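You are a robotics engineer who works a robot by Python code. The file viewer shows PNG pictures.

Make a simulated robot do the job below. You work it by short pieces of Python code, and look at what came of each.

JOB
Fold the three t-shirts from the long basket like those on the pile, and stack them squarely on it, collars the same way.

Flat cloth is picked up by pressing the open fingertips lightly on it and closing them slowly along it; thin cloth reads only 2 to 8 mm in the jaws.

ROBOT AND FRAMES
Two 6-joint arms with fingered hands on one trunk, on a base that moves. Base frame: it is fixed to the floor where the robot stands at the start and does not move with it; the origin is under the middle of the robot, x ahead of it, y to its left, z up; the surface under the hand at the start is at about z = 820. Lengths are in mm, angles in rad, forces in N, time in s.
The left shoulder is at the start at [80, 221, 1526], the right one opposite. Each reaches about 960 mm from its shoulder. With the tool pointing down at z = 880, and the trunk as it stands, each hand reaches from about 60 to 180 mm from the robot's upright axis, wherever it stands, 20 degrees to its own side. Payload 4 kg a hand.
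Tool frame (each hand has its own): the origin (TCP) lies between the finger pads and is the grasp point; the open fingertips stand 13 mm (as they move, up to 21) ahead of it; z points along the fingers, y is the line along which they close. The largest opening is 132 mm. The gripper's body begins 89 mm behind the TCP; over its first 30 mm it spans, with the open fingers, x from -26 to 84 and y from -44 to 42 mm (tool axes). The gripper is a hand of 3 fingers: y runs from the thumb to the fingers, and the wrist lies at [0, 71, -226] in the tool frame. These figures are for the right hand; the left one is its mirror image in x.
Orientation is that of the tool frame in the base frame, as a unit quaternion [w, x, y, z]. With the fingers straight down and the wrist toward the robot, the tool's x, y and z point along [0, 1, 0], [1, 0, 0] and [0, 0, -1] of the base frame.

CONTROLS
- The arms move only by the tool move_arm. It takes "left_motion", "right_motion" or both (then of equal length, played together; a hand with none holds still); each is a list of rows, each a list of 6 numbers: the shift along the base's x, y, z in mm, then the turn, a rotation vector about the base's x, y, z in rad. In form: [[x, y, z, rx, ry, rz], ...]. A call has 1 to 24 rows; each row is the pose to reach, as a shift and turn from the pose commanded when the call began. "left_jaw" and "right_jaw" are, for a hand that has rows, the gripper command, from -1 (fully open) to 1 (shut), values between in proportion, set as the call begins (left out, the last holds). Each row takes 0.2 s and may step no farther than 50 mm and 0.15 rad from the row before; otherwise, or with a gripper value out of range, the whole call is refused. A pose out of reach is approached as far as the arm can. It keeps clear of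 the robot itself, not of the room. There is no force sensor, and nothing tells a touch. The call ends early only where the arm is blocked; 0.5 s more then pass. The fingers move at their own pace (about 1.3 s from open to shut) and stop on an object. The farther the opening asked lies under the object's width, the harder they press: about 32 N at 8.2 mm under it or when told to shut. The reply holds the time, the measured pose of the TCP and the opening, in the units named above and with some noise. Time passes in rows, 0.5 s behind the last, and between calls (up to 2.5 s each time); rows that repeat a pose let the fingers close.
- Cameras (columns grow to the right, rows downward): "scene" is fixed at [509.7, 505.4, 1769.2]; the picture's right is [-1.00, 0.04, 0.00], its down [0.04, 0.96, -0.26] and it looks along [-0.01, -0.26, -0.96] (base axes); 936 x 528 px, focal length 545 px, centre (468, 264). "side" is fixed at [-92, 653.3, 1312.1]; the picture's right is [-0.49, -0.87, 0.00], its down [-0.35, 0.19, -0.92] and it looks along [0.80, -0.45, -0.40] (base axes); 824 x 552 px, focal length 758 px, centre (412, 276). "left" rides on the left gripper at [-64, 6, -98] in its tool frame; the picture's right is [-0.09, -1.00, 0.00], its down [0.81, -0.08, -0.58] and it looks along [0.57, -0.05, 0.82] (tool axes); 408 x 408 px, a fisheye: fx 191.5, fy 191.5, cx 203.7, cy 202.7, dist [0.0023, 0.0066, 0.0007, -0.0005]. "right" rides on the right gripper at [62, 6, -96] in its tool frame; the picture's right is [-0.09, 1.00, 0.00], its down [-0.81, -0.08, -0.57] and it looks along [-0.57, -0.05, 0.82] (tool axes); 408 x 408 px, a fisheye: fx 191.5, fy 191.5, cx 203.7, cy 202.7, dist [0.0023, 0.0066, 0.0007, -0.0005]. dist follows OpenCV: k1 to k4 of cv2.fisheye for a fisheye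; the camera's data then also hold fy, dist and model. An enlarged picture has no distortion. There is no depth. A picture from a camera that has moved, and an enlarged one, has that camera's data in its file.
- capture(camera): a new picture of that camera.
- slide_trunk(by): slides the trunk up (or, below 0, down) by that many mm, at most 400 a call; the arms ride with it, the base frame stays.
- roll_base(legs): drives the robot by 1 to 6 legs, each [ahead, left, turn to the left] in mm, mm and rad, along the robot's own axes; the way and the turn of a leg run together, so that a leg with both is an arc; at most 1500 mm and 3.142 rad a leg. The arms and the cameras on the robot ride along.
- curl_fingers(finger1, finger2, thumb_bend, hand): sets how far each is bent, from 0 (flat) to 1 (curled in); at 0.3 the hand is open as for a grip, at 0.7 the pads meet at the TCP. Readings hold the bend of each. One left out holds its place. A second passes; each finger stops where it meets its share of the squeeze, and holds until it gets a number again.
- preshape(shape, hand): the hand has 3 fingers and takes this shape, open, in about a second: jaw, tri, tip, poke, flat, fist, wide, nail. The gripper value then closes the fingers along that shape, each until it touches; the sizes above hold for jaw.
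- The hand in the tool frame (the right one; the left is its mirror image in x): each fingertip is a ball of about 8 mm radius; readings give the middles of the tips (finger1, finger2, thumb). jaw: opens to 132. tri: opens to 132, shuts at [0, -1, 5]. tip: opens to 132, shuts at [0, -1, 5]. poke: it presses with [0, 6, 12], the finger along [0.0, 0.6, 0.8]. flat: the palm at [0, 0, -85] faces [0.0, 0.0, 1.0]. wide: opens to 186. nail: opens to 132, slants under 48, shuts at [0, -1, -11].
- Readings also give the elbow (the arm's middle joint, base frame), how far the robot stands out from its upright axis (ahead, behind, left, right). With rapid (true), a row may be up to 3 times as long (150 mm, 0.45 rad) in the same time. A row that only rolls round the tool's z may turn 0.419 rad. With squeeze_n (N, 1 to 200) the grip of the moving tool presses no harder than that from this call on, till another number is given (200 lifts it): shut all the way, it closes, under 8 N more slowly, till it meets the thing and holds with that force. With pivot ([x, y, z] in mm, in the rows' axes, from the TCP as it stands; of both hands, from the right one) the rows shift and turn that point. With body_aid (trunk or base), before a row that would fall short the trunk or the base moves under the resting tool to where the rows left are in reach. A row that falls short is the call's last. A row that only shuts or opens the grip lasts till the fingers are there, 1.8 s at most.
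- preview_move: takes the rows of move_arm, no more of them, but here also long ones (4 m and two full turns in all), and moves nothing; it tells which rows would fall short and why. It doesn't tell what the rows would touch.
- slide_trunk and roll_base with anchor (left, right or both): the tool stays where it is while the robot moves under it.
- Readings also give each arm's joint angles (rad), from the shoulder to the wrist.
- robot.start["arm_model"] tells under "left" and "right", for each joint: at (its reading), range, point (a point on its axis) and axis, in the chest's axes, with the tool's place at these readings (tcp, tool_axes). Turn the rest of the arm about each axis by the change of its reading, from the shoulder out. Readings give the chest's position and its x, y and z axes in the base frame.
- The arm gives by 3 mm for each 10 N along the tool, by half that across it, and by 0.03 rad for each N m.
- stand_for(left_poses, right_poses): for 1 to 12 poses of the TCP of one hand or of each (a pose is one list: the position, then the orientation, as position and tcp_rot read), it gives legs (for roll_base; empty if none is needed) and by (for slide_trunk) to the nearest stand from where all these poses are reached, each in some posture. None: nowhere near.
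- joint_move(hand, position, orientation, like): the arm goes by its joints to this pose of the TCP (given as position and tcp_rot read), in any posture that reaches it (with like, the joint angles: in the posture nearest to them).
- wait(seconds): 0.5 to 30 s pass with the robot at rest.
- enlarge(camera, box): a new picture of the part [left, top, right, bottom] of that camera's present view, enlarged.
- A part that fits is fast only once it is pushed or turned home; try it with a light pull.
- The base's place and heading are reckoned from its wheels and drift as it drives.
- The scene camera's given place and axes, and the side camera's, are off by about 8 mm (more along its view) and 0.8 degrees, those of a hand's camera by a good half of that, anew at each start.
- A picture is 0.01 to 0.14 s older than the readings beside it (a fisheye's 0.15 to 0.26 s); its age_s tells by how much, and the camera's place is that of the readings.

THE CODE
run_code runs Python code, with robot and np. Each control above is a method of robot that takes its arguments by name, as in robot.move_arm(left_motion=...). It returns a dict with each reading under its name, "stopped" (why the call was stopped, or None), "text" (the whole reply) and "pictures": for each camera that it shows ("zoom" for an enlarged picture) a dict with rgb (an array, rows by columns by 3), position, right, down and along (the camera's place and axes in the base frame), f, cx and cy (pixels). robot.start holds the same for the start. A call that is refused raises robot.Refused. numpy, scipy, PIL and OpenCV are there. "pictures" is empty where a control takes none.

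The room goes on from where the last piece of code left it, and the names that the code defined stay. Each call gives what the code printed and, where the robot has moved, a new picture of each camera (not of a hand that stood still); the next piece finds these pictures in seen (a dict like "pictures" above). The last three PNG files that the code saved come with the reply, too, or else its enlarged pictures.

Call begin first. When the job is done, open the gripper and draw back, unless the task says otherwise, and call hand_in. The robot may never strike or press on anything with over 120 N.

Request:
begin()

```text
The code runs in /workdir/runs/start0.
clock: 0.0
left_position: [728.4, 220.8, 994.2]
left_tcp_rot: [0.176, 0.686, 0.685, 0.174]
left_grip_width: 132.0
left_shape: jaw
left_bend: [0.3, 0.3, 0.3]
left_fingertips: [[-12.0, 73.3, 4.8], [12.0, 73.8, 5.4], [1.0, -75.1, 4.0]]
left_joint angles: [0.0, 0.641, 0.0, 0.988, 0.0, -1.824, 0.0]
left_elbow: [334.8, 220.2, 1247.5]
right_position: [558.1, 106.9, 985.8]
right_tcp_rot: [0.0, 0.707, 0.708, -0.001]
right_grip_width: 131.7
right_shape: jaw
right_bend: [0.3, 0.3, 0.3]
right_fingertips: [[12.1, 74.3, 4.5], [-11.7, 73.5, 4.8], [0.8, -75.4, 3.9]]
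right_joint angles: [-0.541, 0.827, 0.0, 0.6, 0.375, -2.021, 0.6]
right_elbow: [340.0, -65.7, 1299.3]
trunk travel left (down, up): [-778.0, 62.0]
robot x, y, heading: [-0.2, -1.8, 0.0]
stands out: [807.0, 290.0, 294.0, 318.0]
chest position: [3.9, 0.9, 1525.9]
chest axes: [[1.0, 0.0, -0.0035], [0.0, 1.0, -0.0009], [0.0035, 0.0009, 1.0]]
at 0 s; pictures: scene, right, left, side
```

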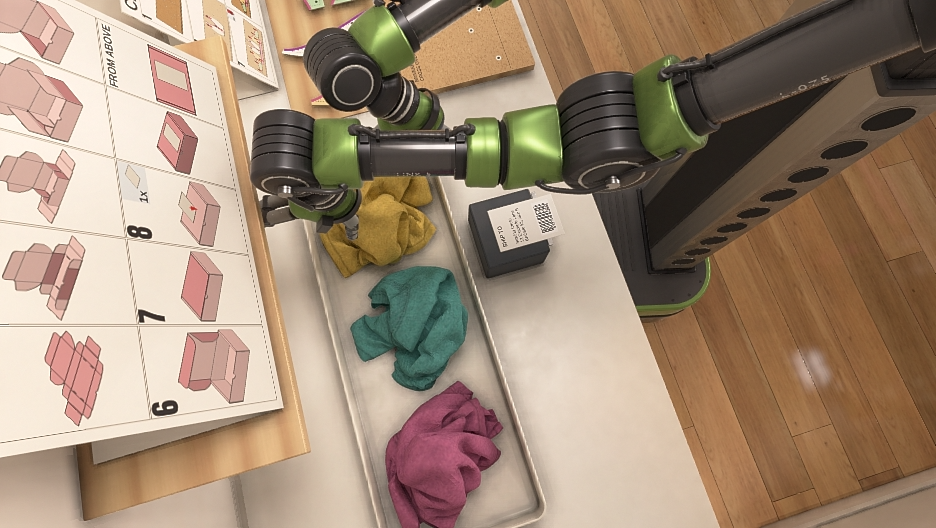

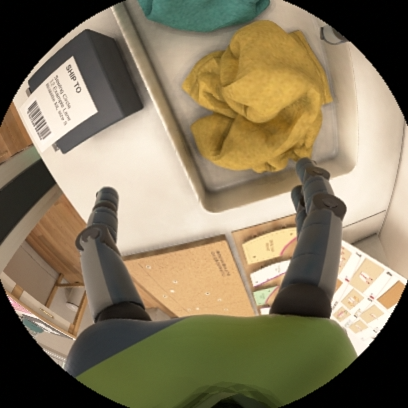

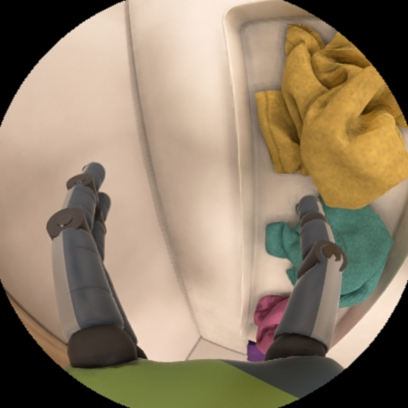

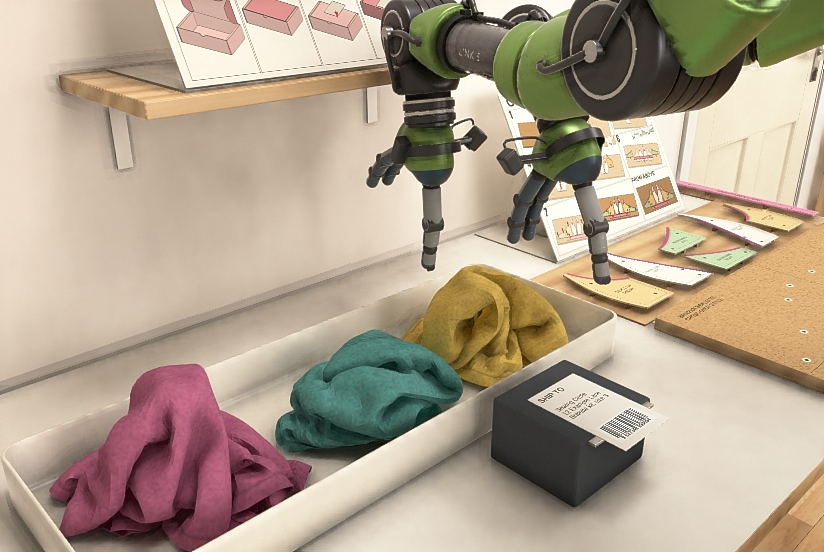

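```python
import json
print(robot.start.keys())
for k,v in robot.start.items():
    if k not in ('pictures','text'): print(k, v)
for c,p in robot.start['pictures'].items():
    print(c,{k:(v if k!='rgb' else v.shape) for k,v in p.items()})
print([m for m in dir(robot) if not m.startswith('_')])
r=robot.enlarge(camera='left',box=[200,260,340,400])
r=robot.enlarge(camera='side',box=[0,0,412,276])
```

```text
dict_keys(['stopped', 'text', 'clock', 'left_position', 'left_tcp_rot', 'left_grip_width', 'left_shape', 'left_bend', 'left_fingertips', 'left_joint angles', 'left_elbow', 'right_position', 'right_tcp_rot', 'right_grip_width', 'right_shape', 'right_bend', 'right_fingertips', 'right_joint angles', 'right_elbow', 'trunk travel left (down, up)', 'robot x, y, heading', 'stands out', 'chest position', 'chest axes', 'pictures', 'arm_model'])
stopped None
clock 0.0
left_position [728.4, 220.8, 994.2]
left_tcp_rot [0.176, 0.686, 0.685, 0.174]
left_grip_width 132.0
left_shape jaw
left_bend [0.3, 0.3, 0.3]
left_fingertips [[-12.0, 73.3, 4.8], [12.0, 73.8, 5.4], [1.0, -75.1, 4.0]]
left_joint angles [0.0, 0.641, 0.0, 0.988, 0.0, -1.824, 0.0]
left_elbow [334.8, 220.2, 1247.5]
right_position [558.1, 106.9, 985.8]
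right_tcp_rot [0.0, 0.707, 0.708, -0.001]
right_grip_width 131.7
right_shape jaw
right_bend [0.3, 0.3, 0.3]
right_fingertips [[12.1, 74.3, 4.5], [-11.7, 73.5, 4.8], [0.8, -75.4, 3.9]]
right_joint angles [-0.541, 0.827, 0.0, 0.6, 0.375, -2.021, 0.6]
right_elbow [340.0, -65.7, 1299.3]
trunk travel left (down, up) [-778.0, 62.0]
robot x, y, heading [-0.2, -1.8, 0.0]
stands out [807.0, 290.0, 294.0, 318.0]
chest position [3.9, 0.9, 1525.9]
chest axes [[1.0, 0.0, -0.0035], [0.0, 1.0, -0.0009], [0.0035, 0.0009, 1.0]]
arm_model {'left': {'at': [0.0, 0.64071, 0.0, 0.98716, 0.0, -1.82369, 0.0], 'range': [[-1.8675, 1.8675], [-1.15192, 2.16421], [0.0, 0.0], [0.03491, 2.56563], [-2.86234, 2.86234], [-2.00713, 2.00713], [-3.00197, 3.00197]], 'point': [[74.2, 219.3, 104.2], [74.6, 219.4, 0.6], [142.2, 219.5, -89.3], [330.2, 219.6, -276.4], [441.7, 219.7, -307.6], [673.8, 219.6, -293.5], [660.5, 219.7, -362.3]], 'axis': [[-0.0035, -0.0009, 1.0], [0.0, -1.0, -0.0009], [0.0, 0.0, 0.0], [0.0, -1.0, -0.0009], [-0.9982, 0.0001, -0.0607], [0.0, -1.0, -0.001], [0.1911, -0.001, 0.9816]], 'slides': [False, False, False, False, False, False, False], 'tcp': [721.3, 219.9, -525.2], 'tool_axes': [[0.0, 1.0, 0.001], [0.8748, -0.0005, 0.4846], [0.4846, 0.0009, -0.8748]]}, 'right': {'at': [-0.54053, 0.82764, 0.0, 0.60074, 0.3749, -2.02127, 0.60127], 'range': [[-1.8675, 1.8675], [-1.15192, 2.16421], [0.0, 0.0], [0.03491, 2.56563], [-2.86234, 2.86234], [-2.00713, 2.00713], [-3.00197, 3.00197]], 'point': [[74.2, -222.4, 103.8], [74.6, -222.3, 0.2], [145.9, -179.6, -75.6], [334.2, -66.8, -224.5], [422.6, -13.8, -277.3], [620.2, 104.7, -309.4], [575.5, 104.7, -363.3]], 'axis': [[0.0035, 0.0009, -1.0], [0.5145, -0.8575, 0.001], [0.0, 0.0, 0.0], [0.5145, -0.8575, 0.001], [0.8493, 0.5094, -0.1384], [0.4355, -0.8243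, -0.3617], [-0.6383, 0.0005, -0.7698]], 'slides': [False, False, False, False, False, False, False], 'tcp': [550.8, 104.9, -535.5], 'tool_axes': [[-0.0001, 1.0, 0.0007], [1.0, 0.0001, 0.0058], [0.0058, 0.0007, -1.0]]}}
scene {'position': array([ 509.7,  505.4, 1769.2]), 'right': array([-0.9993,  0.0387,  0.    ]), 'down': array([ 0.0374,  0.9643, -0.2621]), 'along': array([-0.0101, -0.2619, -0.965 ]), 'f': 544.6, 'cx': 468.0, 'cy': 264.0, 'age_s': 0.053, 'rgb': (528, 936, 3)}
right {'position': array([ 563.2,  169.1, 1081.6]), 'right': array([ 0.9958, -0.0917, -0.0023]), 'down': array([-0.0736, -0.8142,  0.576 ]), 'along': array([-0.0547, -0.5734, -0.8174]), 'f': 191.5, 'cx': 203.7, 'cy': 202.7, 'fy': 191.5, 'dist': array([ 0.0023,  0.0066,  0.0007, -0.0005]), 'model': 'fisheye', 'age_s': 0.158, 'rgb': (408, 408, 3)}
left {'position': array([ 687.2,  158. , 1082.6]), 'right': array([-0.8744, -0.0928, -0.4762]), 'down': array([-0.3422,  0.8139,  0.4696]), 'along': array([ 0.3439,  0.5736, -0.7434]), 'f': 191.5, 'cx': 203.7, 'cy': 202.7, 'fy': 191.5, 'dist': array([ 0.0023,  0.0066,  0.0007, -0.0005]), 'model': 'fisheye', 'age_s': 0.233, 'rgb': (408, 408, 3)}
side {'position': array([ -92. ,  653.3, 1312.1]), 'right': array([-0.4861, -0.8739,  0.    ]), 'down': array([-0.3491,  0.1942, -0.9168]), 'along': array([ 0.8011, -0.4457, -0.3994]), 'f': 758.3, 'cx': 412.0, 'cy': 276.0, 'age_s': 0.026, 'rgb': (552, 824, 3)}
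['Refused', 'start']
at 0 s; pictures: 002_zoom.png, 003_zoom.png
```

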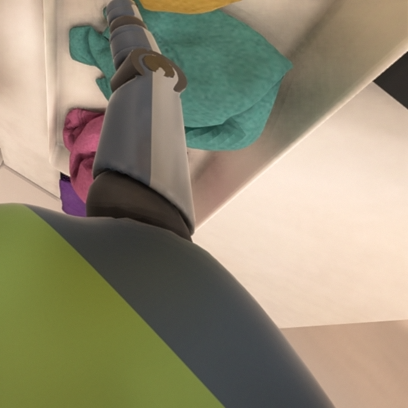

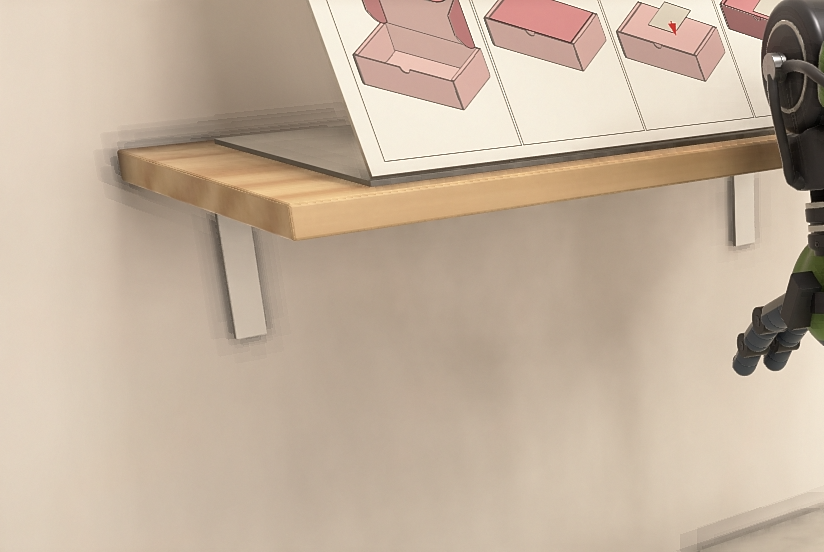

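```python
import numpy as np, cv2
from PIL import Image
from scipy.spatial.transform import Rotation as Rot
np.set_printoptions(precision=1,suppress=True,linewidth=150)
def ray(p,u,v):
    x=(u-p['cx'])/p['f']; y=(v-p['cy'])/p.get('fy',p['f'])
    if p.get('model')=='fisheye':
        td=np.hypot(x,y); k=p['dist']; t=td
        for _ in range(10):
            t=td/(1+k[0]*t**2+k[1]*t**4+k[2]*t**6+k[3]*t**8)
        s=np.sin(t)/max(td,1e-9); d=np.array([x*s,y*s,np.cos(t)])
    else: d=np.array([x,y,1.])
    w=d[0]*np.array(p['right'])+d[1]*np.array(p['down'])+d[2]*np.array(p['along'])
    return w/np.linalg.norm(w)
def onz(p,u,v,z=820):
    d=ray(p,u,v); o=np.array(p['position']); return o+d*(z-o[2])/d[2]
def proj(p,P):
    P=np.asarray(P,float); d=P-np.array(p['position'])
    x=d@np.array(p['right']); y=d@np.array(p['down']); z=d@np.array(p['along'])
    if p.get('model')=='fisheye':
        r=np.hypot(x,y); t=np.arctan2(r,z); k=p['dist']
        td=t*(1+k[0]*t**2+k[1]*t**4+k[2]*t**6+k[3]*t**8)
        s=td/np.maximum(r,1e-9); return np.stack([p['cx']+p['f']*x*s,p['cy']+p['fy']*y*s],-1)
    z=np.where(z>1e-6,z,1e-6)
    return np.stack([p['cx']+p['f']*x/z,p['cy']+p['f']*y/z],-1)
def tri(*obs):
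    A=np.zeros((3,3));b=np.zeros(3)
    for p,u,v in obs:
        d=ray(p,u,v);M=np.eye(3)-np.outer(d,d);A+=M;b+=M@np.array(p['position'])
    X=np.linalg.solve(A,b)
    return X,[float(np.linalg.norm(np.cross(X-np.array(p['position']),ray(p,u,v)))) for p,u,v in obs]
S0=robot.start['pictures']; sc=S0['scene']; sd=S0['side']
for n,(u,v) in dict(edge1=(520,20),edge2=(640,318),edge3=(720,526),back1=(232,480),back2=(245,526),yel=(385,225),teal=(415,320),pink=(445,450)).items():
    print(n,onz(sc,u,v))
print('shelf corner',tri((sc,309,452),(sd,146,101)))
print('shelf back corner',tri((sc,84,518),(sd,59,75)))
print('box',tri((sc,486,270),(sd,493,397)),tri((sc,549,253),(sd,578,447)))
print('basket corner',tri((sc,544,513),(sd,4,455)))
```

```text
edge1 [ 372.8 -267.6  820. ]
edge2 [201.3 357.8 820. ]
edge3 [114.3 696.7 820. ]
back1 [898.4 597.6 820. ]
back2 [872.5 667.4 820. ]
yel [649.7 167.5 820. ]
teal [596.8 346.1 820. ]
pink [550.1 564.6 820. ]
shelf corner (array([ 672.9,  529.4, 1176.9]), [9.703452308473535, 9.703452308473592])
shelf back corner (array([ 895.4,  583.2, 1176.4]), [9.741604998284876, 9.741604998285307])
box (array([464.1, 262.1, 875.9]), [13.62587115400564, 13.625871154005672]) (array([354.8, 237.8, 874.2]), [11.586560627469478, 11.586560627469291])
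basket corner (array([414.8, 664.2, 989. ]), [25.85617930077665, 25.856179300776486])
at 0 s; pictures: none, as the robot has not moved
```

```python
ST=dict(robot.start)
def upd(r):
    for k,v in r.items():
        if k not in('pictures',): ST[k]=v
    if r.get('stopped'): print('STOPPED:',r['stopped'])
    return r
def q2R(q): return Rot.from_quat([q[1],q[2],q[3],q[0]])
def R2q(R):
    q=R.as_quat(); return [float(q[3]),float(q[0]),float(q[1]),float(q[2])]
def pose(h): return np.array(ST[h+'_position'],float), q2R(ST[h+'_tcp_rot'])
RD=Rot.from_matrix(np.array([[0,1,0],[1,0,0],[0,0,-1]]).T)
def Rz(a): return Rot.from_euler('z',a,degrees=True)
def Ry(a): return Rot.from_euler('y',a,degrees=True)
def Rx(a): return Rot.from_euler('x',a,degrees=True)
CMD={h:pose(h) for h in('left','right')}
def sync():
    for h in('left','right'): CMD[h]=pose(h)
def show():
    for h in('left','right'):
        p,R=pose(h); print(h,p,'z',np.round(R.as_matrix()[:,2],2).tolist(),'y',np.round(R.as_matrix()[:,1],2).tolist(),'w',ST[h+'_grip_width'],'j',ST[h+'_joint angles'],'el',ST[h+'_elbow'])
    print('base',ST['robot x, y, heading'],'chest',ST['chest position'],'t',ST['clock'])
def interp(p0,R0,p1,R1,n):
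    rv=(R1*R0.inv()).as_rotvec()
    return [(p0+(p1-p0)*(i+1)/n, Rot.from_rotvec(rv*(i+1)/n)*R0) for i in range(n)]
def play(L=None,Rr=None,lj=None,rj=None,**kw):
    n=len(L or Rr); r=None
    for s in range(0,n,24):
        a={}
        for h,T,j in(('left',L,lj),('right',Rr,rj)):
            if T is None: continue
            p0,R0=CMD[h]
            a[h+'_motion']=[[float(x) for x in list(p-p0)+list((R*R0.inv()).as_rotvec())] for p,R in T[s:s+24]]
            if j is not None and s==0: a[h+'_jaw']=j
        r=upd(robot.move_arm(**a,**kw))
        for h,T in(('left',L),('right',Rr)):
            if T is not None: CMD[h]=T[s:s+24][-1]
        bad=False
        for h,T in(('left',L),('right',Rr)):
            if T is not None:
                e=np.linalg.norm(pose(h)[0]-CMD[h][0]); ea=(pose(h)[1]*CMD[h][1].inv()).magnitude()
                if e>12 or ea>0.1: print('OFF',h,e,ea); bad=True
        if r.get('stopped') or bad:
            print(r['text'][:600]); sync(); break
    return r
def go(l=None,r=None,lR=None,rR=None,step=40,ang=0.12,lj=None,rj=None,nmin=1,**kw):
    n=nmin;T={}
    for h,p,R in(('left',l,lR),('right',r,rR)):
        if p is None and R is None: continue
        p0,R0=CMD[h]; p=p0 if p is None else np.array(p,float); R=R0 if R is None else R
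        T[h]=(p0,R0,p,R)
        n=max(n,int(np.ceil(np.linalg.norm(p-p0)/step)),int(np.ceil((R*R0.inv()).magnitude()/ang)))
    return play(interp(*T['left'],n) if 'left' in T else None, interp(*T['right'],n) if 'right' in T else None,lj,rj,**kw)
r=go(l=[560,330,1020],lR=RD)
r=go(l=[430,560,1130],lR=Rz(15)*RD, r=[480,-150,1100],rR=Rz(15)*RD)
show(); print(r['text'])
```

```text
OFF left 150.5389650555629 0.36705673406414524
clock: 1.1
left_position: [686.3, 250.2, 1001.5]
left_tcp_rot: [0.128, 0.695, 0.695, 0.13]
left_grip_width: 132.0
left_shape: jaw
left_bend: [0.3, 0.3, 0.3]
left_fingertips: [[-12.0, 73.3, 4.8], [12.0, 73.8, 5.4], [1.0, -75.1, 4.0]]
left_joint angles: [0.051, 0.593, 0.0, 1.098, -0.021, -2.018, -0.056]
left_elbow: [318.4, 233.8, 1232.6]
left hand out of reach, approached as far as the arm can: row 2 (row 2: joint 5 at its end (1 is at the shoulder); short by 15.0 mm and 0.035 rad)
right_position: [558.0, 106.6, 985.9]
right_tcp_rot: [-0.001, 0.707, 0.708, -0.002]
right_grip_width: 131.7
right_s
OFF left 418.6612592538268 0.44999714751184444
OFF right 289.3847611744613 0.2603935893236311
clock: 1.8
left_position: [684.0, 253.0, 1001.5]
left_tcp_rot: [0.128, 0.695, 0.695, 0.13]
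left_grip_width: 132.0
left_shape: jaw
left_bend: [0.3, 0.3, 0.3]
left_fingertips: [[-12.0, 73.3, 4.8], [12.0, 73.8, 5.4], [1.0, -75.1, 4.0]]
left_joint angles: [0.052, 0.592, 0.0, 1.1, -0.023, -2.018, -0.058]
left_elbow: [318.4, 233.8, 1232.6]
left hand out of reach, approached as far as the arm can: row 1 (row 1: joint 5 at its end (1 is at the shoulder); short by 37.0 mm and 0.035 rad)
right_position: [556.8, 104.7, 986.1]
right_tcp_rot: [0.0, 0.707, 0.708, -0.001]
right_grip_width: 131.7
right_shape:
left [ 684.   253.  1001.5] z [0.36, 0.0, -0.93] y [0.93, -0.0, 0.36] w 132.0 j [0.052, 0.592, 0.0, 1.1, -0.023, -2.018, -0.058] el [318.4, 233.8, 1232.6]
right [556.8 104.7 986.1] z [-0.0, -0.0, -1.0] y [1.0, 0.0, -0.0] w 131.7 j [-0.539, 0.827, 0.0, 0.599, 0.374, -2.021, 0.6] el [340.0, -65.7, 1299.3]
base [-0.2, -1.8, 0.0] chest [3.9, 1.0, 1525.9] t 1.8
clock: 1.8
left_position: [684.0, 253.0, 1001.5]
left_tcp_rot: [0.128, 0.695, 0.695, 0.13]
left_grip_width: 132.0
left_shape: jaw
left_bend: [0.3, 0.3, 0.3]
left_fingertips: [[-12.0, 73.3, 4.8], [12.0, 73.8, 5.4], [1.0, -75.1, 4.0]]
left_joint angles: [0.052, 0.592, 0.0, 1.1, -0.023, -2.018, -0.058]
left_elbow: [318.4, 233.8, 1232.6]
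left hand out of reach, approached as far as the arm can: row 1 (row 1: joint 5 at its end (1 is at the shoulder); short by 37.0 mm and 0.035 rad)
right_position: [556.8, 104.7, 986.1]
right_tcp_rot: [0.0, 0.707, 0.708, -0.001]
right_grip_width: 131.7
right_shape: jaw
right_bend: [0.3, 0.3, 0.3]
right_fingertips: [[12.1, 74.3, 4.5], [-11.7, 73.5, 4.8], [0.8, -75.4, 3.9]]
right_joint angles: [-0.539, 0.827, 0.0, 0.599, 0.374, -2.021, 0.6]
right_elbow: [340.0, -65.7, 1299.3]
right hand out of reach, approached as far as the arm can: row 1 (row 1: joint 5 at its end (1 is at the shoulder); short by 26.0 mm and 0.017 rad)
left joints allow a turn about the tool's z of: [1.047, -2.967]
right joints allow a turn about the tool's z of: [2.443, -1.047]
trunk travel left (down, up): [-778.0, 62.0]
robot x, y, heading: [-0.2, -1.8, 0.0]
stands out: [766.0, 290.0, 298.0, 318.0]
chest position: [3.9, 1.0, 1525.9]
chest axes: [[1.0, 0.0, -0.0035], [0.0, 1.0, -0.001], [0.0035, 0.001, 1.0]]
at 2 s; pictures: scene, left, side
```

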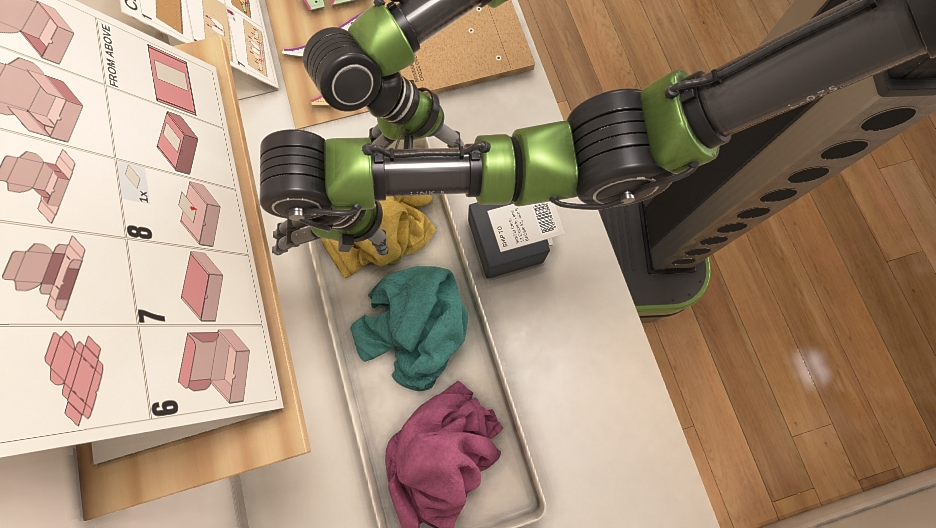

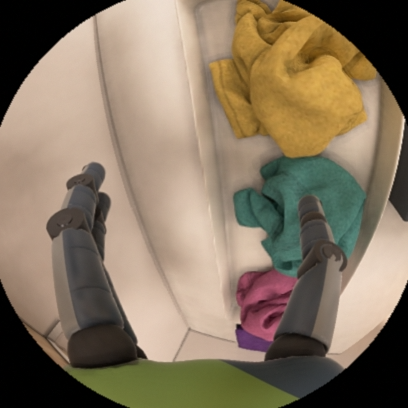

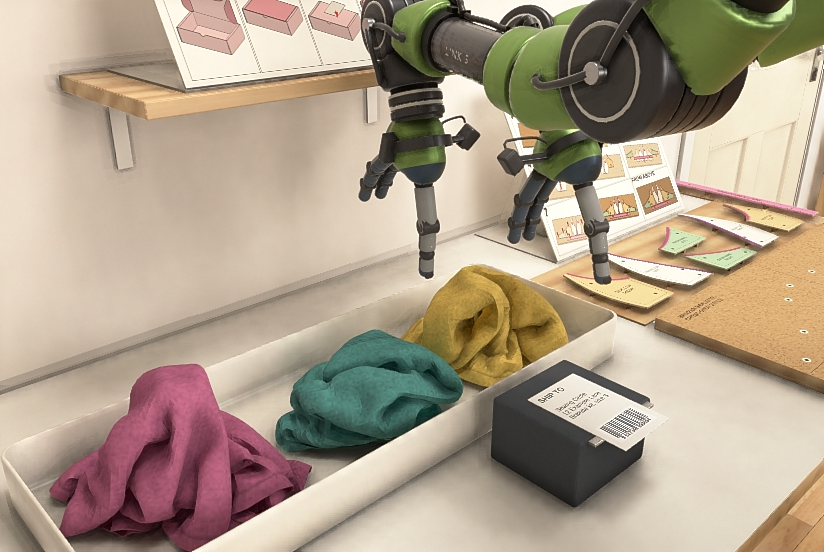

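```python
from scipy.optimize import least_squares
AM=robot.start['arm_model']; JI=[0,1,3,4,5,6]
def rodr(a,t):
    a=np.array(a,float);a/=np.linalg.norm(a);K=np.array([[0,-a[2],a[1]],[a[2],0,-a[0]],[-a[1],a[0],0]])
    return np.eye(3)+np.sin(t)*K+(1-np.cos(t))*K@K
def fk_chest(h,q,jac=False):
    m=AM[h];R=np.eye(3);t=np.zeros(3);pts=[];axs=[]
    for i in JI:
        p=np.array(m['point'][i]);a=np.array(m['axis'][i])
        pts.append(R@p+t);axs.append(R@a)
        Ri=rodr(a,q[i]-m['at'][i]); t=R@(p-Ri@p)+t; R=R@Ri
    P=R@np.array(m['tcp'])+t; RR=R@np.array(m['tool_axes']).T
    if jac: return P,RR,np.array(pts),np.array(axs)
    return P,RR
def chest(): return np.array(ST['chest position'],float),np.array(ST['chest axes'],float).T
def fk(h,q,ch=None):
    c,A=ch or chest();P,R=fk_chest(h,q);return c+A@P,A@R
def links(h,q,ch=None):
    c,A=ch or chest();P,R,pts,axs=fk_chest(h,q,True);return np.vstack([pts,P])@A.T+c
def ik(h,P,R,q0,ch=None,it=60):
    c,A=ch or chest();Pc=A.T@(np.array(P,float)-c);Rc=A.T@R.as_matrix()
    lo=np.array([AM[h]['range'][i][0] for i in JI]);hi=np.array([AM[h]['range'][i][1] for i in JI])
    q=np.array(q0,float)
    for _ in range(it):
        p,Rr,pts,axs=fk_chest(h,q,True)
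        e=np.r_[(Pc-p)/300,Rot.from_matrix(Rc@Rr.T).as_rotvec()]
        if np.linalg.norm(e)<1e-3: break
        J=np.vstack([np.cross(axs,p-pts).T/300,axs.T])
        d=J.T@np.linalg.solve(J@J.T+1e-3*np.eye(6),e)
        d*=min(1,0.4/np.abs(d).max()); q[JI]=np.clip(q[JI]+d,lo,hi)
    marg=np.minimum(q[JI]-lo,hi-q[JI]).min()
    return q,float(np.linalg.norm(e)),float(marg)
for h in('left','right'):
    print(fk(h,ST[h+'_joint angles'])[0],ST[h+'_position']); print(links(h,ST[h+'_joint angles']))
ch0=(np.array([4,0,1526.]),np.eye(3))
def seeds(h):
    s=1 if h=='left' else -1
    return [[0,0.6,0,1,0,-1.0,j7] for j7 in(0,2,-2)]
def reach(h,P,R,ch):
    best=None
    for q0 in seeds(h):
        q,e,m=ik(h,P,R,q0,ch,it=40)
        if e<3e-3 and q[5]<0 and (best is None or m>best[1]): best=(q,m)
    return best
import time;t0=time.time()
for z in(830,1000,1200):
  print('z',z)
  for yaw in(0,-45,-90,-135,180,135,90,45):
    s=''
    for x in range(250,900,50):
        b=reach('left',[x,150,z],Rz(yaw)*RD,ch0); s+=' --  ' if b is None else '%.2f '%b[1]
    print('%4d'%yaw,s)
print(time.time()-t0)
```

```text
[ 678.5  251.8 1003.8] [684.0, 253.0, 1001.5]
[[  78.5  220.4 1629.6]
 [  78.5  220.4 1526. ]
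 [ 319.   232.8 1236.1]
 [ 432.   238.8 1211.7]
 [ 662.5  250.7 1239.8]
 [ 640.1  251.  1173.4]
 [ 678.5  251.8 1003.8]]
[552.7 104.1 987.5] [556.8, 104.7, 986.1]
[[  78.5 -221.3 1629.7]
 [  78.5 -221.3 1526.1]
 [ 337.4  -66.5 1300.1]
 [ 425.6  -13.7 1246.7]
 [ 623.2  104.4 1213.2]
 [ 578.3  104.3 1159.6]
 [ 552.7  104.1  987.5]]
z 830
   0  --   --   --   --   --  0.06 0.18  --   --   --   --   --   --  
 -45  --   --   --   --  0.04 0.12 0.28  --   --   --   --   --   --  
 -90 0.19 0.24 0.27 0.31 0.35 0.41 0.49 0.40  --   --   --   --   --  
-135 0.64 0.72 0.77 0.80 0.84 0.88 0.93 0.88 0.48  --   --   --   --  
 180 0.52 0.55 0.38 0.27 0.20 0.16 0.13 0.11 0.11  --   --   --   --  
 135 0.52 0.64 0.77 0.82 0.82 0.83 0.86 0.91 0.63  --   --   --   --  
  90 0.63 0.60 0.57 0.56 0.57 0.59 0.64 0.63  --   --   --   --   --  
  45 0.19 0.16 0.14 0.14 0.16 0.21 0.32  --   --   --   --   --   --  
z 1000
   0  --   --   --   --   --   --   --   --   --   --   --   --   --  
 -45  --   --   --   --   --   --   --   --   --   --   --   --   --  
 -90  --   --   --   --   --  0.01 0.07 0.14 0.23 0.38  --   --   --  
-135 0.21 0.27 0.36 0.41 0.44 0.47 0.51 0.57 0.64 0.73 0.65  --   --  
 180 0.14 0.20 0.21 0.14 0.09 0.06 0.04 0.02 0.01 0.01 0.01 0.04  --  
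 135 0.14 0.21 0.30 0.41 0.53 0.56 0.58 0.60 0.64 0.69 0.76  --   --  
  90 0.21 0.22 0.19 0.18 0.19 0.20 0.23 0.28 0.35 0.46  --   --   --  
  45  --   --   --   --   --   --   --   --  0.01  --   --   --   --  
z 1200
   0  --   --   --   --   --   --   --   --   --   --   --   --   --  
 -45  --   --   --   --   --   --   --   --   --   --   --   --   --  
 -90  --   --   --   --   --   --   --   --   --   --  0.11  --   --  
-135  --   --   --   --   --  0.00 0.07 0.14 0.22 0.31 0.43 0.58  --  
 180  --   --   --  0.00  --   --   --   --   --   --   --   --   --  
 135  --   --   --  0.03 0.06 0.11 0.16 0.22 0.30 0.39 0.50 0.59  --  
  90  --   --   --   --   --   --   --   --   --  0.07 0.19  --   --  
  45  --   --   --   --   --   --   --   --   --   --   --   --   --  
23.36641240119934
at 2 s; pictures: none, as the robot has not moved
```

```python
def chk(h,T,q=None,ch=None,verbose=False):
    q=np.array(ST[h+'_joint angles'] if q is None else q,float);mm=9;worst=0
    for i,(p,R) in enumerate(T):
        q,e,m=ik(h,p,R,q,ch); mm=min(mm,m);worst=max(worst,e)
        if verbose or e>5e-3: print(' row',i,p,np.round(q,2).tolist(),'e%.3f m%.2f'%(e,m))
        if e>5e-3 and not verbose: return False,q,mm
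    return worst<5e-3,q,mm
def plan(h,p,R,step=40,ang=0.12):
    p0,R0=CMD[h];p=np.array(p,float)
    n=max(1,int(np.ceil(np.linalg.norm(p-p0)/step)),int(np.ceil((R*R0.inv()).magnitude()/ang)))
    return interp(p0,R0,p,R,n)
sync()
print(chk('left',plan('left',[660,300,1020],Ry(-45)*RD)))
print(chk('right',plan('right',[600,50,1020],Ry(-45)*RD)))
r=go(l=[660,300,1020],lR=Ry(-45)*RD,r=[600,50,1020],rR=Ry(-45)*RD)
print(chk('left',plan('left',[520,520,1130],Rz(30)*Ry(-60)*RD)))
print(chk('right',plan('right',[560,-150,1130],Ry(-60)*RD)))
show()
```

```text
(True, array([ 0.2,  0.3,  0. ,  1.6,  0. , -1.8, -0.2]), 0.04047111549924676)
 row 0 [563.   96.9 990.9] [-0.54, 0.73, 0.0, 0.82, 0.32, -2.01, 0.61] e0.041 m0.00
(False, array([-0.5,  0.7,  0. ,  0.8,  0.3, -2. ,  0.6]), 0.0)
OFF left 46.461381813286586 0.3606535598879314
OFF right 77.50645134438813 0.7726795562602055
clock: 3.4
left_position: [677.1, 259.6, 1004.7]
left_tcp_rot: [0.15, 0.691, 0.691, 0.148]
left_grip_width: 132.0
left_shape: jaw
left_bend: [0.3, 0.3, 0.3]
left_fingertips: [[-12.0, 73.3, 4.8], [12.0, 73.8, 5.4], [1.0, -75.1, 4.0]]
left_joint angles: [0.065, 0.534, 0.0, 1.204, -0.019, -2.009, -0.072]
left_elbow: [300.3, 234.7, 1221.4]
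right_position: [560.0, 106.9, 985.8]
right_tcp_rot: [0.006, 0.707, 0.707, 0.003]
right_grip_width: 131.7
right_shape: jaw
right_bend: [0.3, 0.3, 0.3]
right_fingertips: [[12.1, 74.3, 4.5], [-11.7, 73.5, 4.8], [0.8, -75.4, 3.9]]
right_joint angles: [-0.541, 0.817
 row 0 [ 659.6  288.5 1018.6] [0.12, 0.46, 0.0, 1.35, -0.03, -2.01, -0.07] e0.011 m0.00
(False, array([ 0.1,  0.5,  0. ,  1.4, -0. , -2. , -0.1]), 0.0)
 row 0 [ 560.    78.4 1001.8] [-0.52, 0.66, 0.0, 0.97, 0.32, -2.01, 0.62] e0.141 m0.00
(False, array([-0.5,  0.7,  0. ,  1. ,  0.3, -2. ,  0.6]), 0.0)
left [ 677.1  259.6 1004.7] z [0.41, -0.0, -0.91] y [0.91, 0.0, 0.41] w 132.0 j [0.065, 0.534, 0.0, 1.204, -0.019, -2.009, -0.072] el [300.3, 234.7, 1221.4]
right [560.  106.9 985.8] z [0.01, -0.0, -1.0] y [1.0, 0.0, 0.01] w 131.7 j [-0.541, 0.817, 0.0, 0.621, 0.367, -2.019, 0.604] el [338.4, -66.6, 1296.6]
base [-0.2, -1.8, 0.0] chest [3.8, 1.0, 1525.9] t 3.4
at 3 s; pictures: scene, left, side
```

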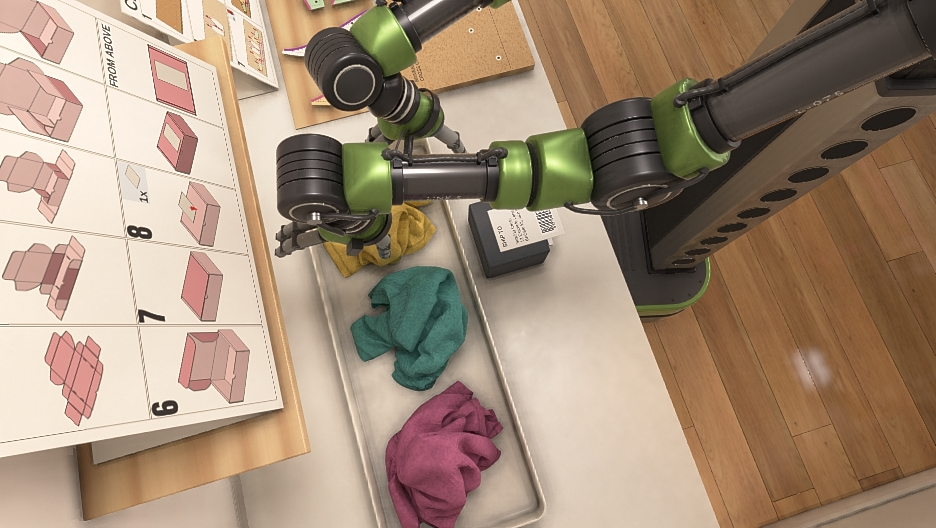

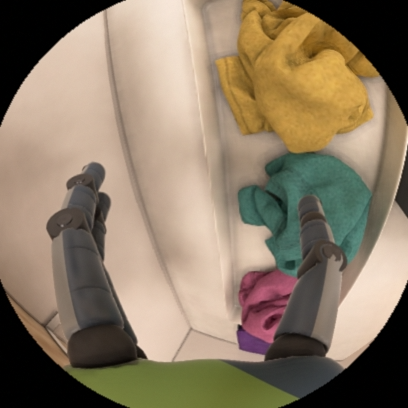

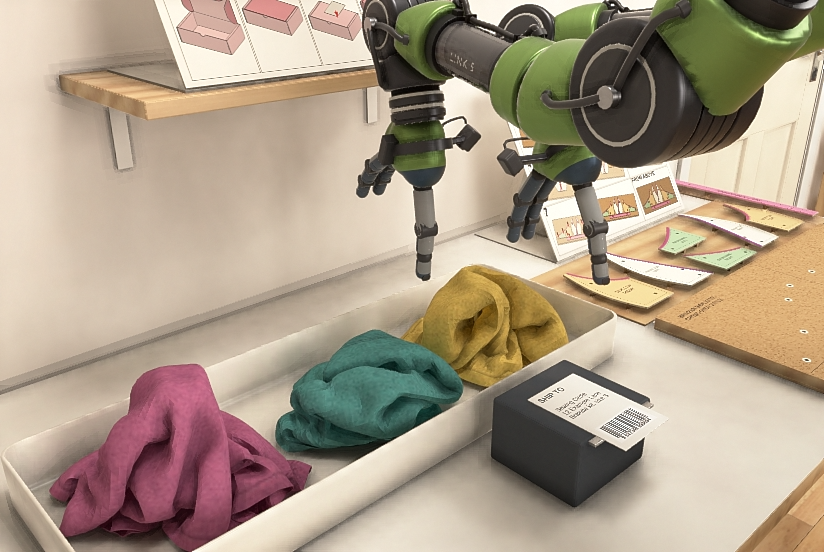

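```python
def jpath(h,q1,n=None,step=40,ang=0.12):
    q0=np.array(ST[h+'_joint angles'],float);q1=np.array(q1,float)
    pf,Rf=fk(h,q0);p0,R0=CMD[h];dp=p0-pf;dR=R0*Rot.from_matrix(Rf).inv()
    def mk(n):
        T=[]
        for i in range(n):
            s=(i+1)/n;p,R=fk(h,q0+(q1-q0)*s)
            T.append((p+dp*(1-s),Rot.from_rotvec(dR.as_rotvec()*(1-s))*Rot.from_matrix(R)))
        return T
    if n: return mk(n)
    n=1
    while True:
        T=mk(n);TT=[CMD[h]]+T
        if max(np.linalg.norm(a[0]-b[0]) for a,b in zip(TT,TT[1:]))<=step and max((a[1]*b[1].inv()).magnitude() for a,b in zip(TT,TT[1:]))<=ang: return T
        n+=1
def goalq(h,P,R,q0=None,ch=None):
    q,e,m=ik(h,P,R,ST[h+'_joint angles'] if q0 is None else q0,ch,it=150)
    return q,e,m
for h,P,R in(('left',[560,420,1100],Rz(20)*Ry(-60)*RD),('right',[560,-120,1100],Ry(-60)*RD)):
    q,e,m=goalq(h,P,R);print(h,np.round(q,2).tolist(),e,m);print(links(h,q))
    for p,R in jpath(h,q): print(p,end=' ')
```

```text
left [0.41, 0.01, 0.0, 2.04, 0.02, -1.7, -0.06] 0.0002749848107725078 0.3092260237283051
[[  78.4  220.4 1629.6]
 [  78.4  220.4 1526. ]
 [ 115.1  236.4 1151.2]
 [ 220.1  282.4 1167.6]
 [ 409.5  365.2 1274.1]
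 [ 432.1  373.4 1208.3]
 [ 560.   420.  1100. ]]
[ 670.1  287.1 1007.7] [ 659.6  313.6 1014.2] [ 645.8  338.9 1024.4] [ 628.7  362.5 1038.1] [ 608.6  384.1 1055.3] [ 585.6  403.4 1076. ] [ 560.  420. 1100.] right [-0.31, -0.06, 0.0, 2.11, -0.1, -1.72, 0.27] 2.564444011761437e-05 0.2903302571293973
[[  78.4 -221.3 1629.7]
 [  78.4 -221.3 1526.1]
 [  94.  -216.4 1149.5]
 [ 203.2 -182.  1166.4]
 [ 399.9 -120.  1274.1]
 [ 423.8 -120.1 1208.3]
 [ 560.  -120.  1100. ]]
[573.5  93.8 977.1] [584.9  79.2 971.6] [594.   63.3 969.4] [600.9  46.  970.6] [605.2  27.6 975.2] [607.    8.2 983.1] [606.1 -12.  994.5] [ 602.5  -32.9 1009.2] [ 596.   -54.4 1027.2] [ 586.8  -76.1 1048.4] [ 574.8  -98.1 1072.7] [ 560. -120. 1100.]
at 3 s; pictures: none, as the robot has not moved
```

```python
def goj(l=None,r=None,lR=None,rR=None,lq=None,rq=None,lj=None,rj=None,step=40,ang=0.12,dry=False,**kw):
    Q={}
    for h,p,R,q in(('left',l,lR,lq),('right',r,rR,rq)):
        if p is None and q is None: continue
        if p is not None:
            q,e,m=goalq(h,p,R if R is not None else CMD[h][1],q)
            if e>5e-3: raise Exception(f'{h} unreachable {e} {q}')
        Q[h]=q
    n=max(len(jpath(h,q,step=step,ang=ang)) for h,q in Q.items())
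    T={h:jpath(h,q,n) for h,q in Q.items()}
    if dry:
        for h in T: print(h,np.round(Q[h],2).tolist(),[np.round(p).tolist() for p,_ in T[h]])
        return
    return play(T.get('left'),T.get('right'),lj,rj,**kw)
_go=go
def go(l=None,r=None,lR=None,rR=None,**kw):
    for h,p,R in(('left',l,lR),('right',r,rR)):
        if p is None and R is None: continue
        ok,q,m=chk(h,plan(h,CMD[h][0] if p is None else p,CMD[h][1] if R is None else R))
        if not ok: raise Exception(h+' path infeasible')
    return _go(l,r,lR,rR,**kw)
r=goj(l=[560,420,1100],lR=Rz(20)*Ry(-60)*RD)
r=goj(r=[600,60,1010],rR=Ry(-30)*RD)
r=goj(r=[560,-120,1100],rR=Ry(-60)*RD)
show()
```

```text
left [ 564.8  415.  1100. ] z [0.82, 0.3, -0.5] y [0.46, 0.17, 0.87] w 132.0 j [0.4, 0.002, 0.0, 2.047, 0.019, -1.695, -0.044] el [117.3, 233.1, 1150.8]
right [ 557.4 -123.4 1103.4] z [0.86, 0.0, -0.51] y [0.51, 0.0, 0.86] w 131.7 j [-0.297, -0.07, 0.0, 2.138, -0.098, -1.737, 0.262] el [89.9, -216.6, 1150.5]
base [-0.2, -1.8, 0.0] chest [2.9, 1.5, 1525.2] t 9.7
at 10 s; pictures: scene, right, left, side
```

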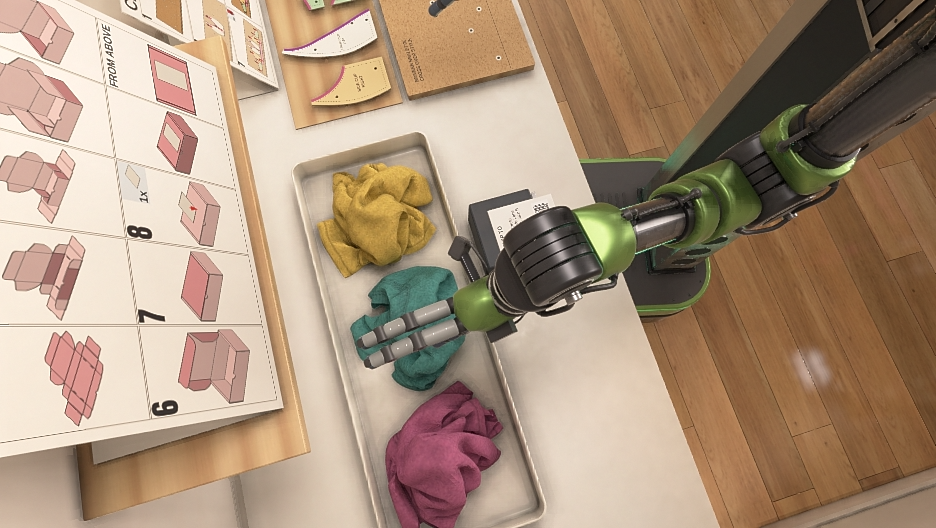

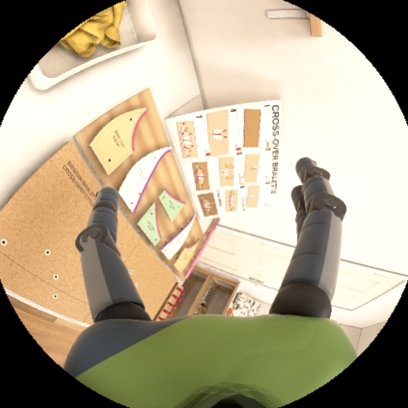

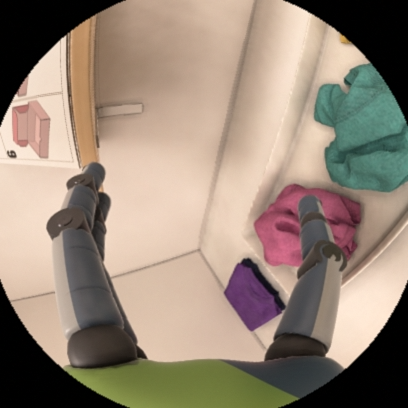

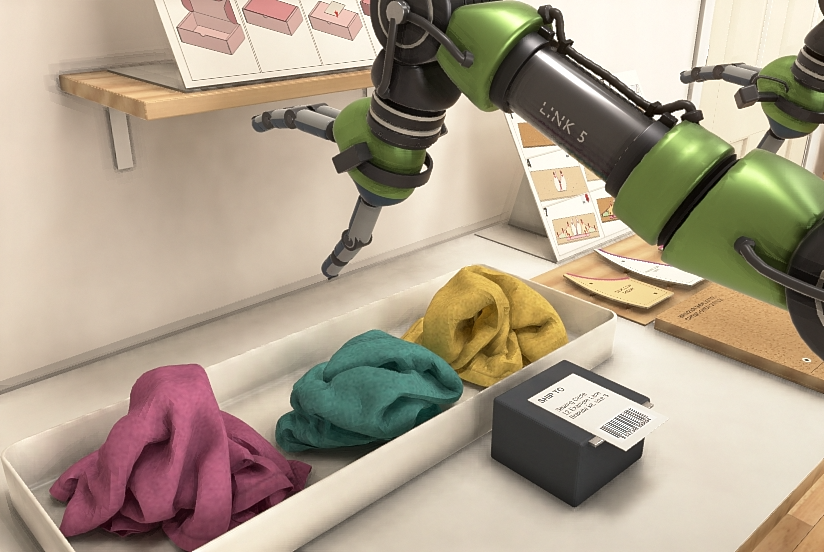

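```python
L=seen['left']
print(onz(L,255,290,850),onz(L,200,250,820))
goj(l=[380,760,1150],lR=Rz(55)*Ry(-50)*RD,dry=True)
r=goj(l=[380,760,1150],lR=Rz(55)*Ry(-50)*RD)
show()
```

```text
[471.1 829.3 850. ] [ 734.7 1135.3  820. ]
left [1.09, 0.41, 0.0, 1.74, 0.02, -1.97, -0.12] [[556.0, 453.0, 1102.0], [550.0, 486.0, 1104.0], [541.0, 520.0, 1107.0], [529.0, 553.0, 1111.0], [515.0, 585.0, 1115.0], [499.0, 617.0, 1119.0], [480.0, 648.0, 1125.0], [458.0, 678.0, 1130.0], [435.0, 707.0, 1136.0], [408.0, 734.0, 1143.0], [380.0, 760.0, 1150.0]]
left [ 383.2  759.5 1150. ] z [0.44, 0.63, -0.64] y [0.37, 0.52, 0.77] w 132.0 j [1.087, 0.398, 0.0, 1.747, 0.026, -1.965, -0.115] el [166.9, 378.3, 1195.6]
right [ 557.2 -123.3 1103.4] z [0.86, 0.0, -0.51] y [0.51, 0.0, 0.86] w 131.7 j [-0.295, -0.07, 0.0, 2.138, -0.098, -1.737, 0.26] el [89.9, -216.6, 1150.5]
base [-0.2, -1.8, 0.0] chest [2.4, 2.2, 1525.3] t 12.6
at 13 s; pictures: scene, left, side
```

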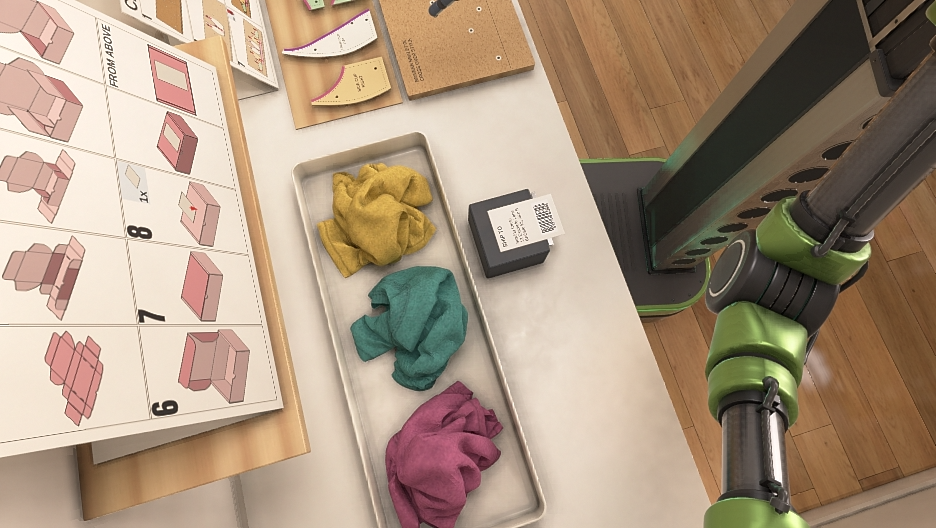

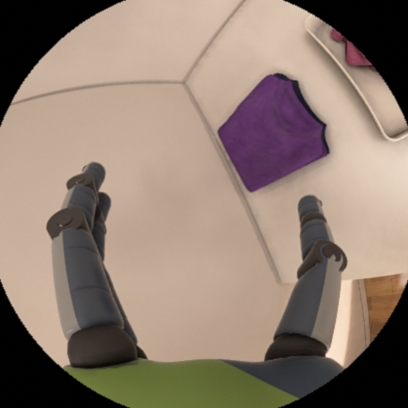

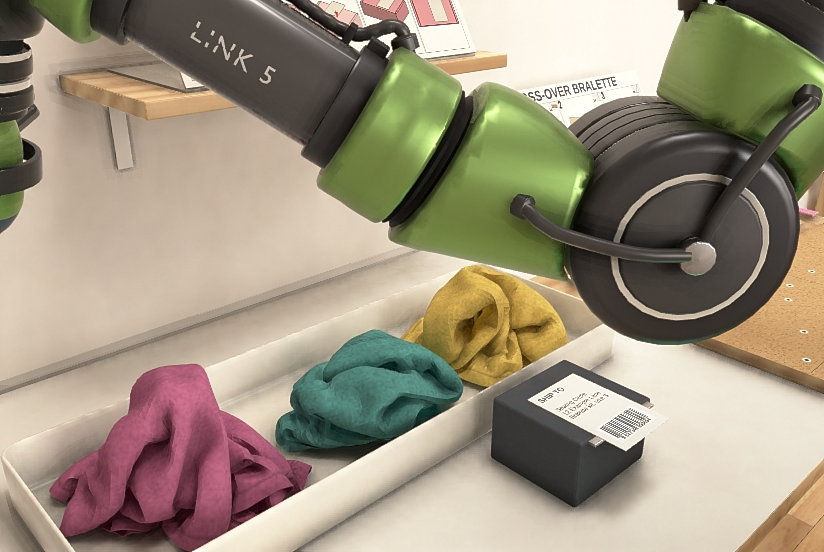

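```python
TA=np.radians(14.9)
def T2B(u,v,z=820): 
    return np.array([u*np.cos(TA)-v*np.sin(TA),u*np.sin(TA)+v*np.cos(TA),z],float)
def B2T(P): return np.array([P[0]*np.cos(TA)+P[1]*np.sin(TA),-P[0]*np.sin(TA)+P[1]*np.cos(TA),P[2]])
def ortho(p,u0,u1,v0,v1,z=820,s=1.0,grid=100,name=None):
    # picture: up = +u (back of table), left = +v
    H=int((u1-u0)*s);W=int((v1-v0)*s)
    U,V=np.meshgrid(u1-(np.arange(H)+.5)/s,v1-(np.arange(W)+.5)/s,indexing='ij')
    P=np.stack([U*np.cos(TA)-V*np.sin(TA),U*np.sin(TA)+V*np.cos(TA),np.full_like(U,z)],-1)
    m=proj(p,P).astype(np.float32)
    im=cv2.remap(np.ascontiguousarray(p['rgb']),m[...,0],m[...,1],cv2.INTER_CUBIC)
    if grid: im=addgrid(im,u0,u1,v0,v1,s,grid)
    if name: Image.fromarray(im).save(name)
    return im
def addgrid(im,u0,u1,v0,v1,s,grid):
    im=np.ascontiguousarray(im);H,W=im.shape[:2];o=im.copy()
    for u in range(int(np.ceil(u0/grid))*grid,int(u1)+1,grid):
        y=int((u1-u)*s);cv2.line(o,(0,y),(W,y),(0,0,255),1)
    for v in range(int(np.ceil(v0/grid))*grid,int(v1)+1,grid):
        x=int((v1-v)*s);cv2.line(o,(x,0),(x,H),(0,0,255),1)
    im=cv2.addWeighted(im,.7,o,.3,0)
    for u in range(int(np.ceil(u0/grid))*grid,int(u1)+1,grid):
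        cv2.putText(im,str(u),(2,int((u1-u)*s)-2),0,.4,(255,0,0),1,cv2.LINE_AA)
    for v in range(int(np.ceil(v0/grid))*grid,int(v1)+1,grid):
        cv2.putText(im,str(v),(int((v1-v)*s)+2,12),0,.4,(255,0,0),1,cv2.LINE_AA)
    return im
ortho(seen['scene'],150,1100,-700,700,s=0.8,name='a.png')
ortho(seen['left'],150,1100,200,1300,s=0.8,name='b.png')
z=robot.enlarge(camera='left',box=[200,60,340,200])
Image.fromarray(z['pictures']['zoom']['rgb']).resize((816,816),Image.LANCZOS).save('c.png')
print({k:v for k,v in z['pictures']['zoom'].items() if k!='rgb'})
```

```text
{'position': array([ 395.2,  664.3, 1216.6]), 'right': array([-0.3, -0.6, -0.8]), 'down': array([-0.9,  0.1,  0.3]), 'along': array([-0.1,  0.8, -0.6]), 'f': 350.3, 'cx': 10.8, 'cy': 412.7, 'age_s': 0.223}
at 13 s; pictures: a.png, b.png, c.png
```

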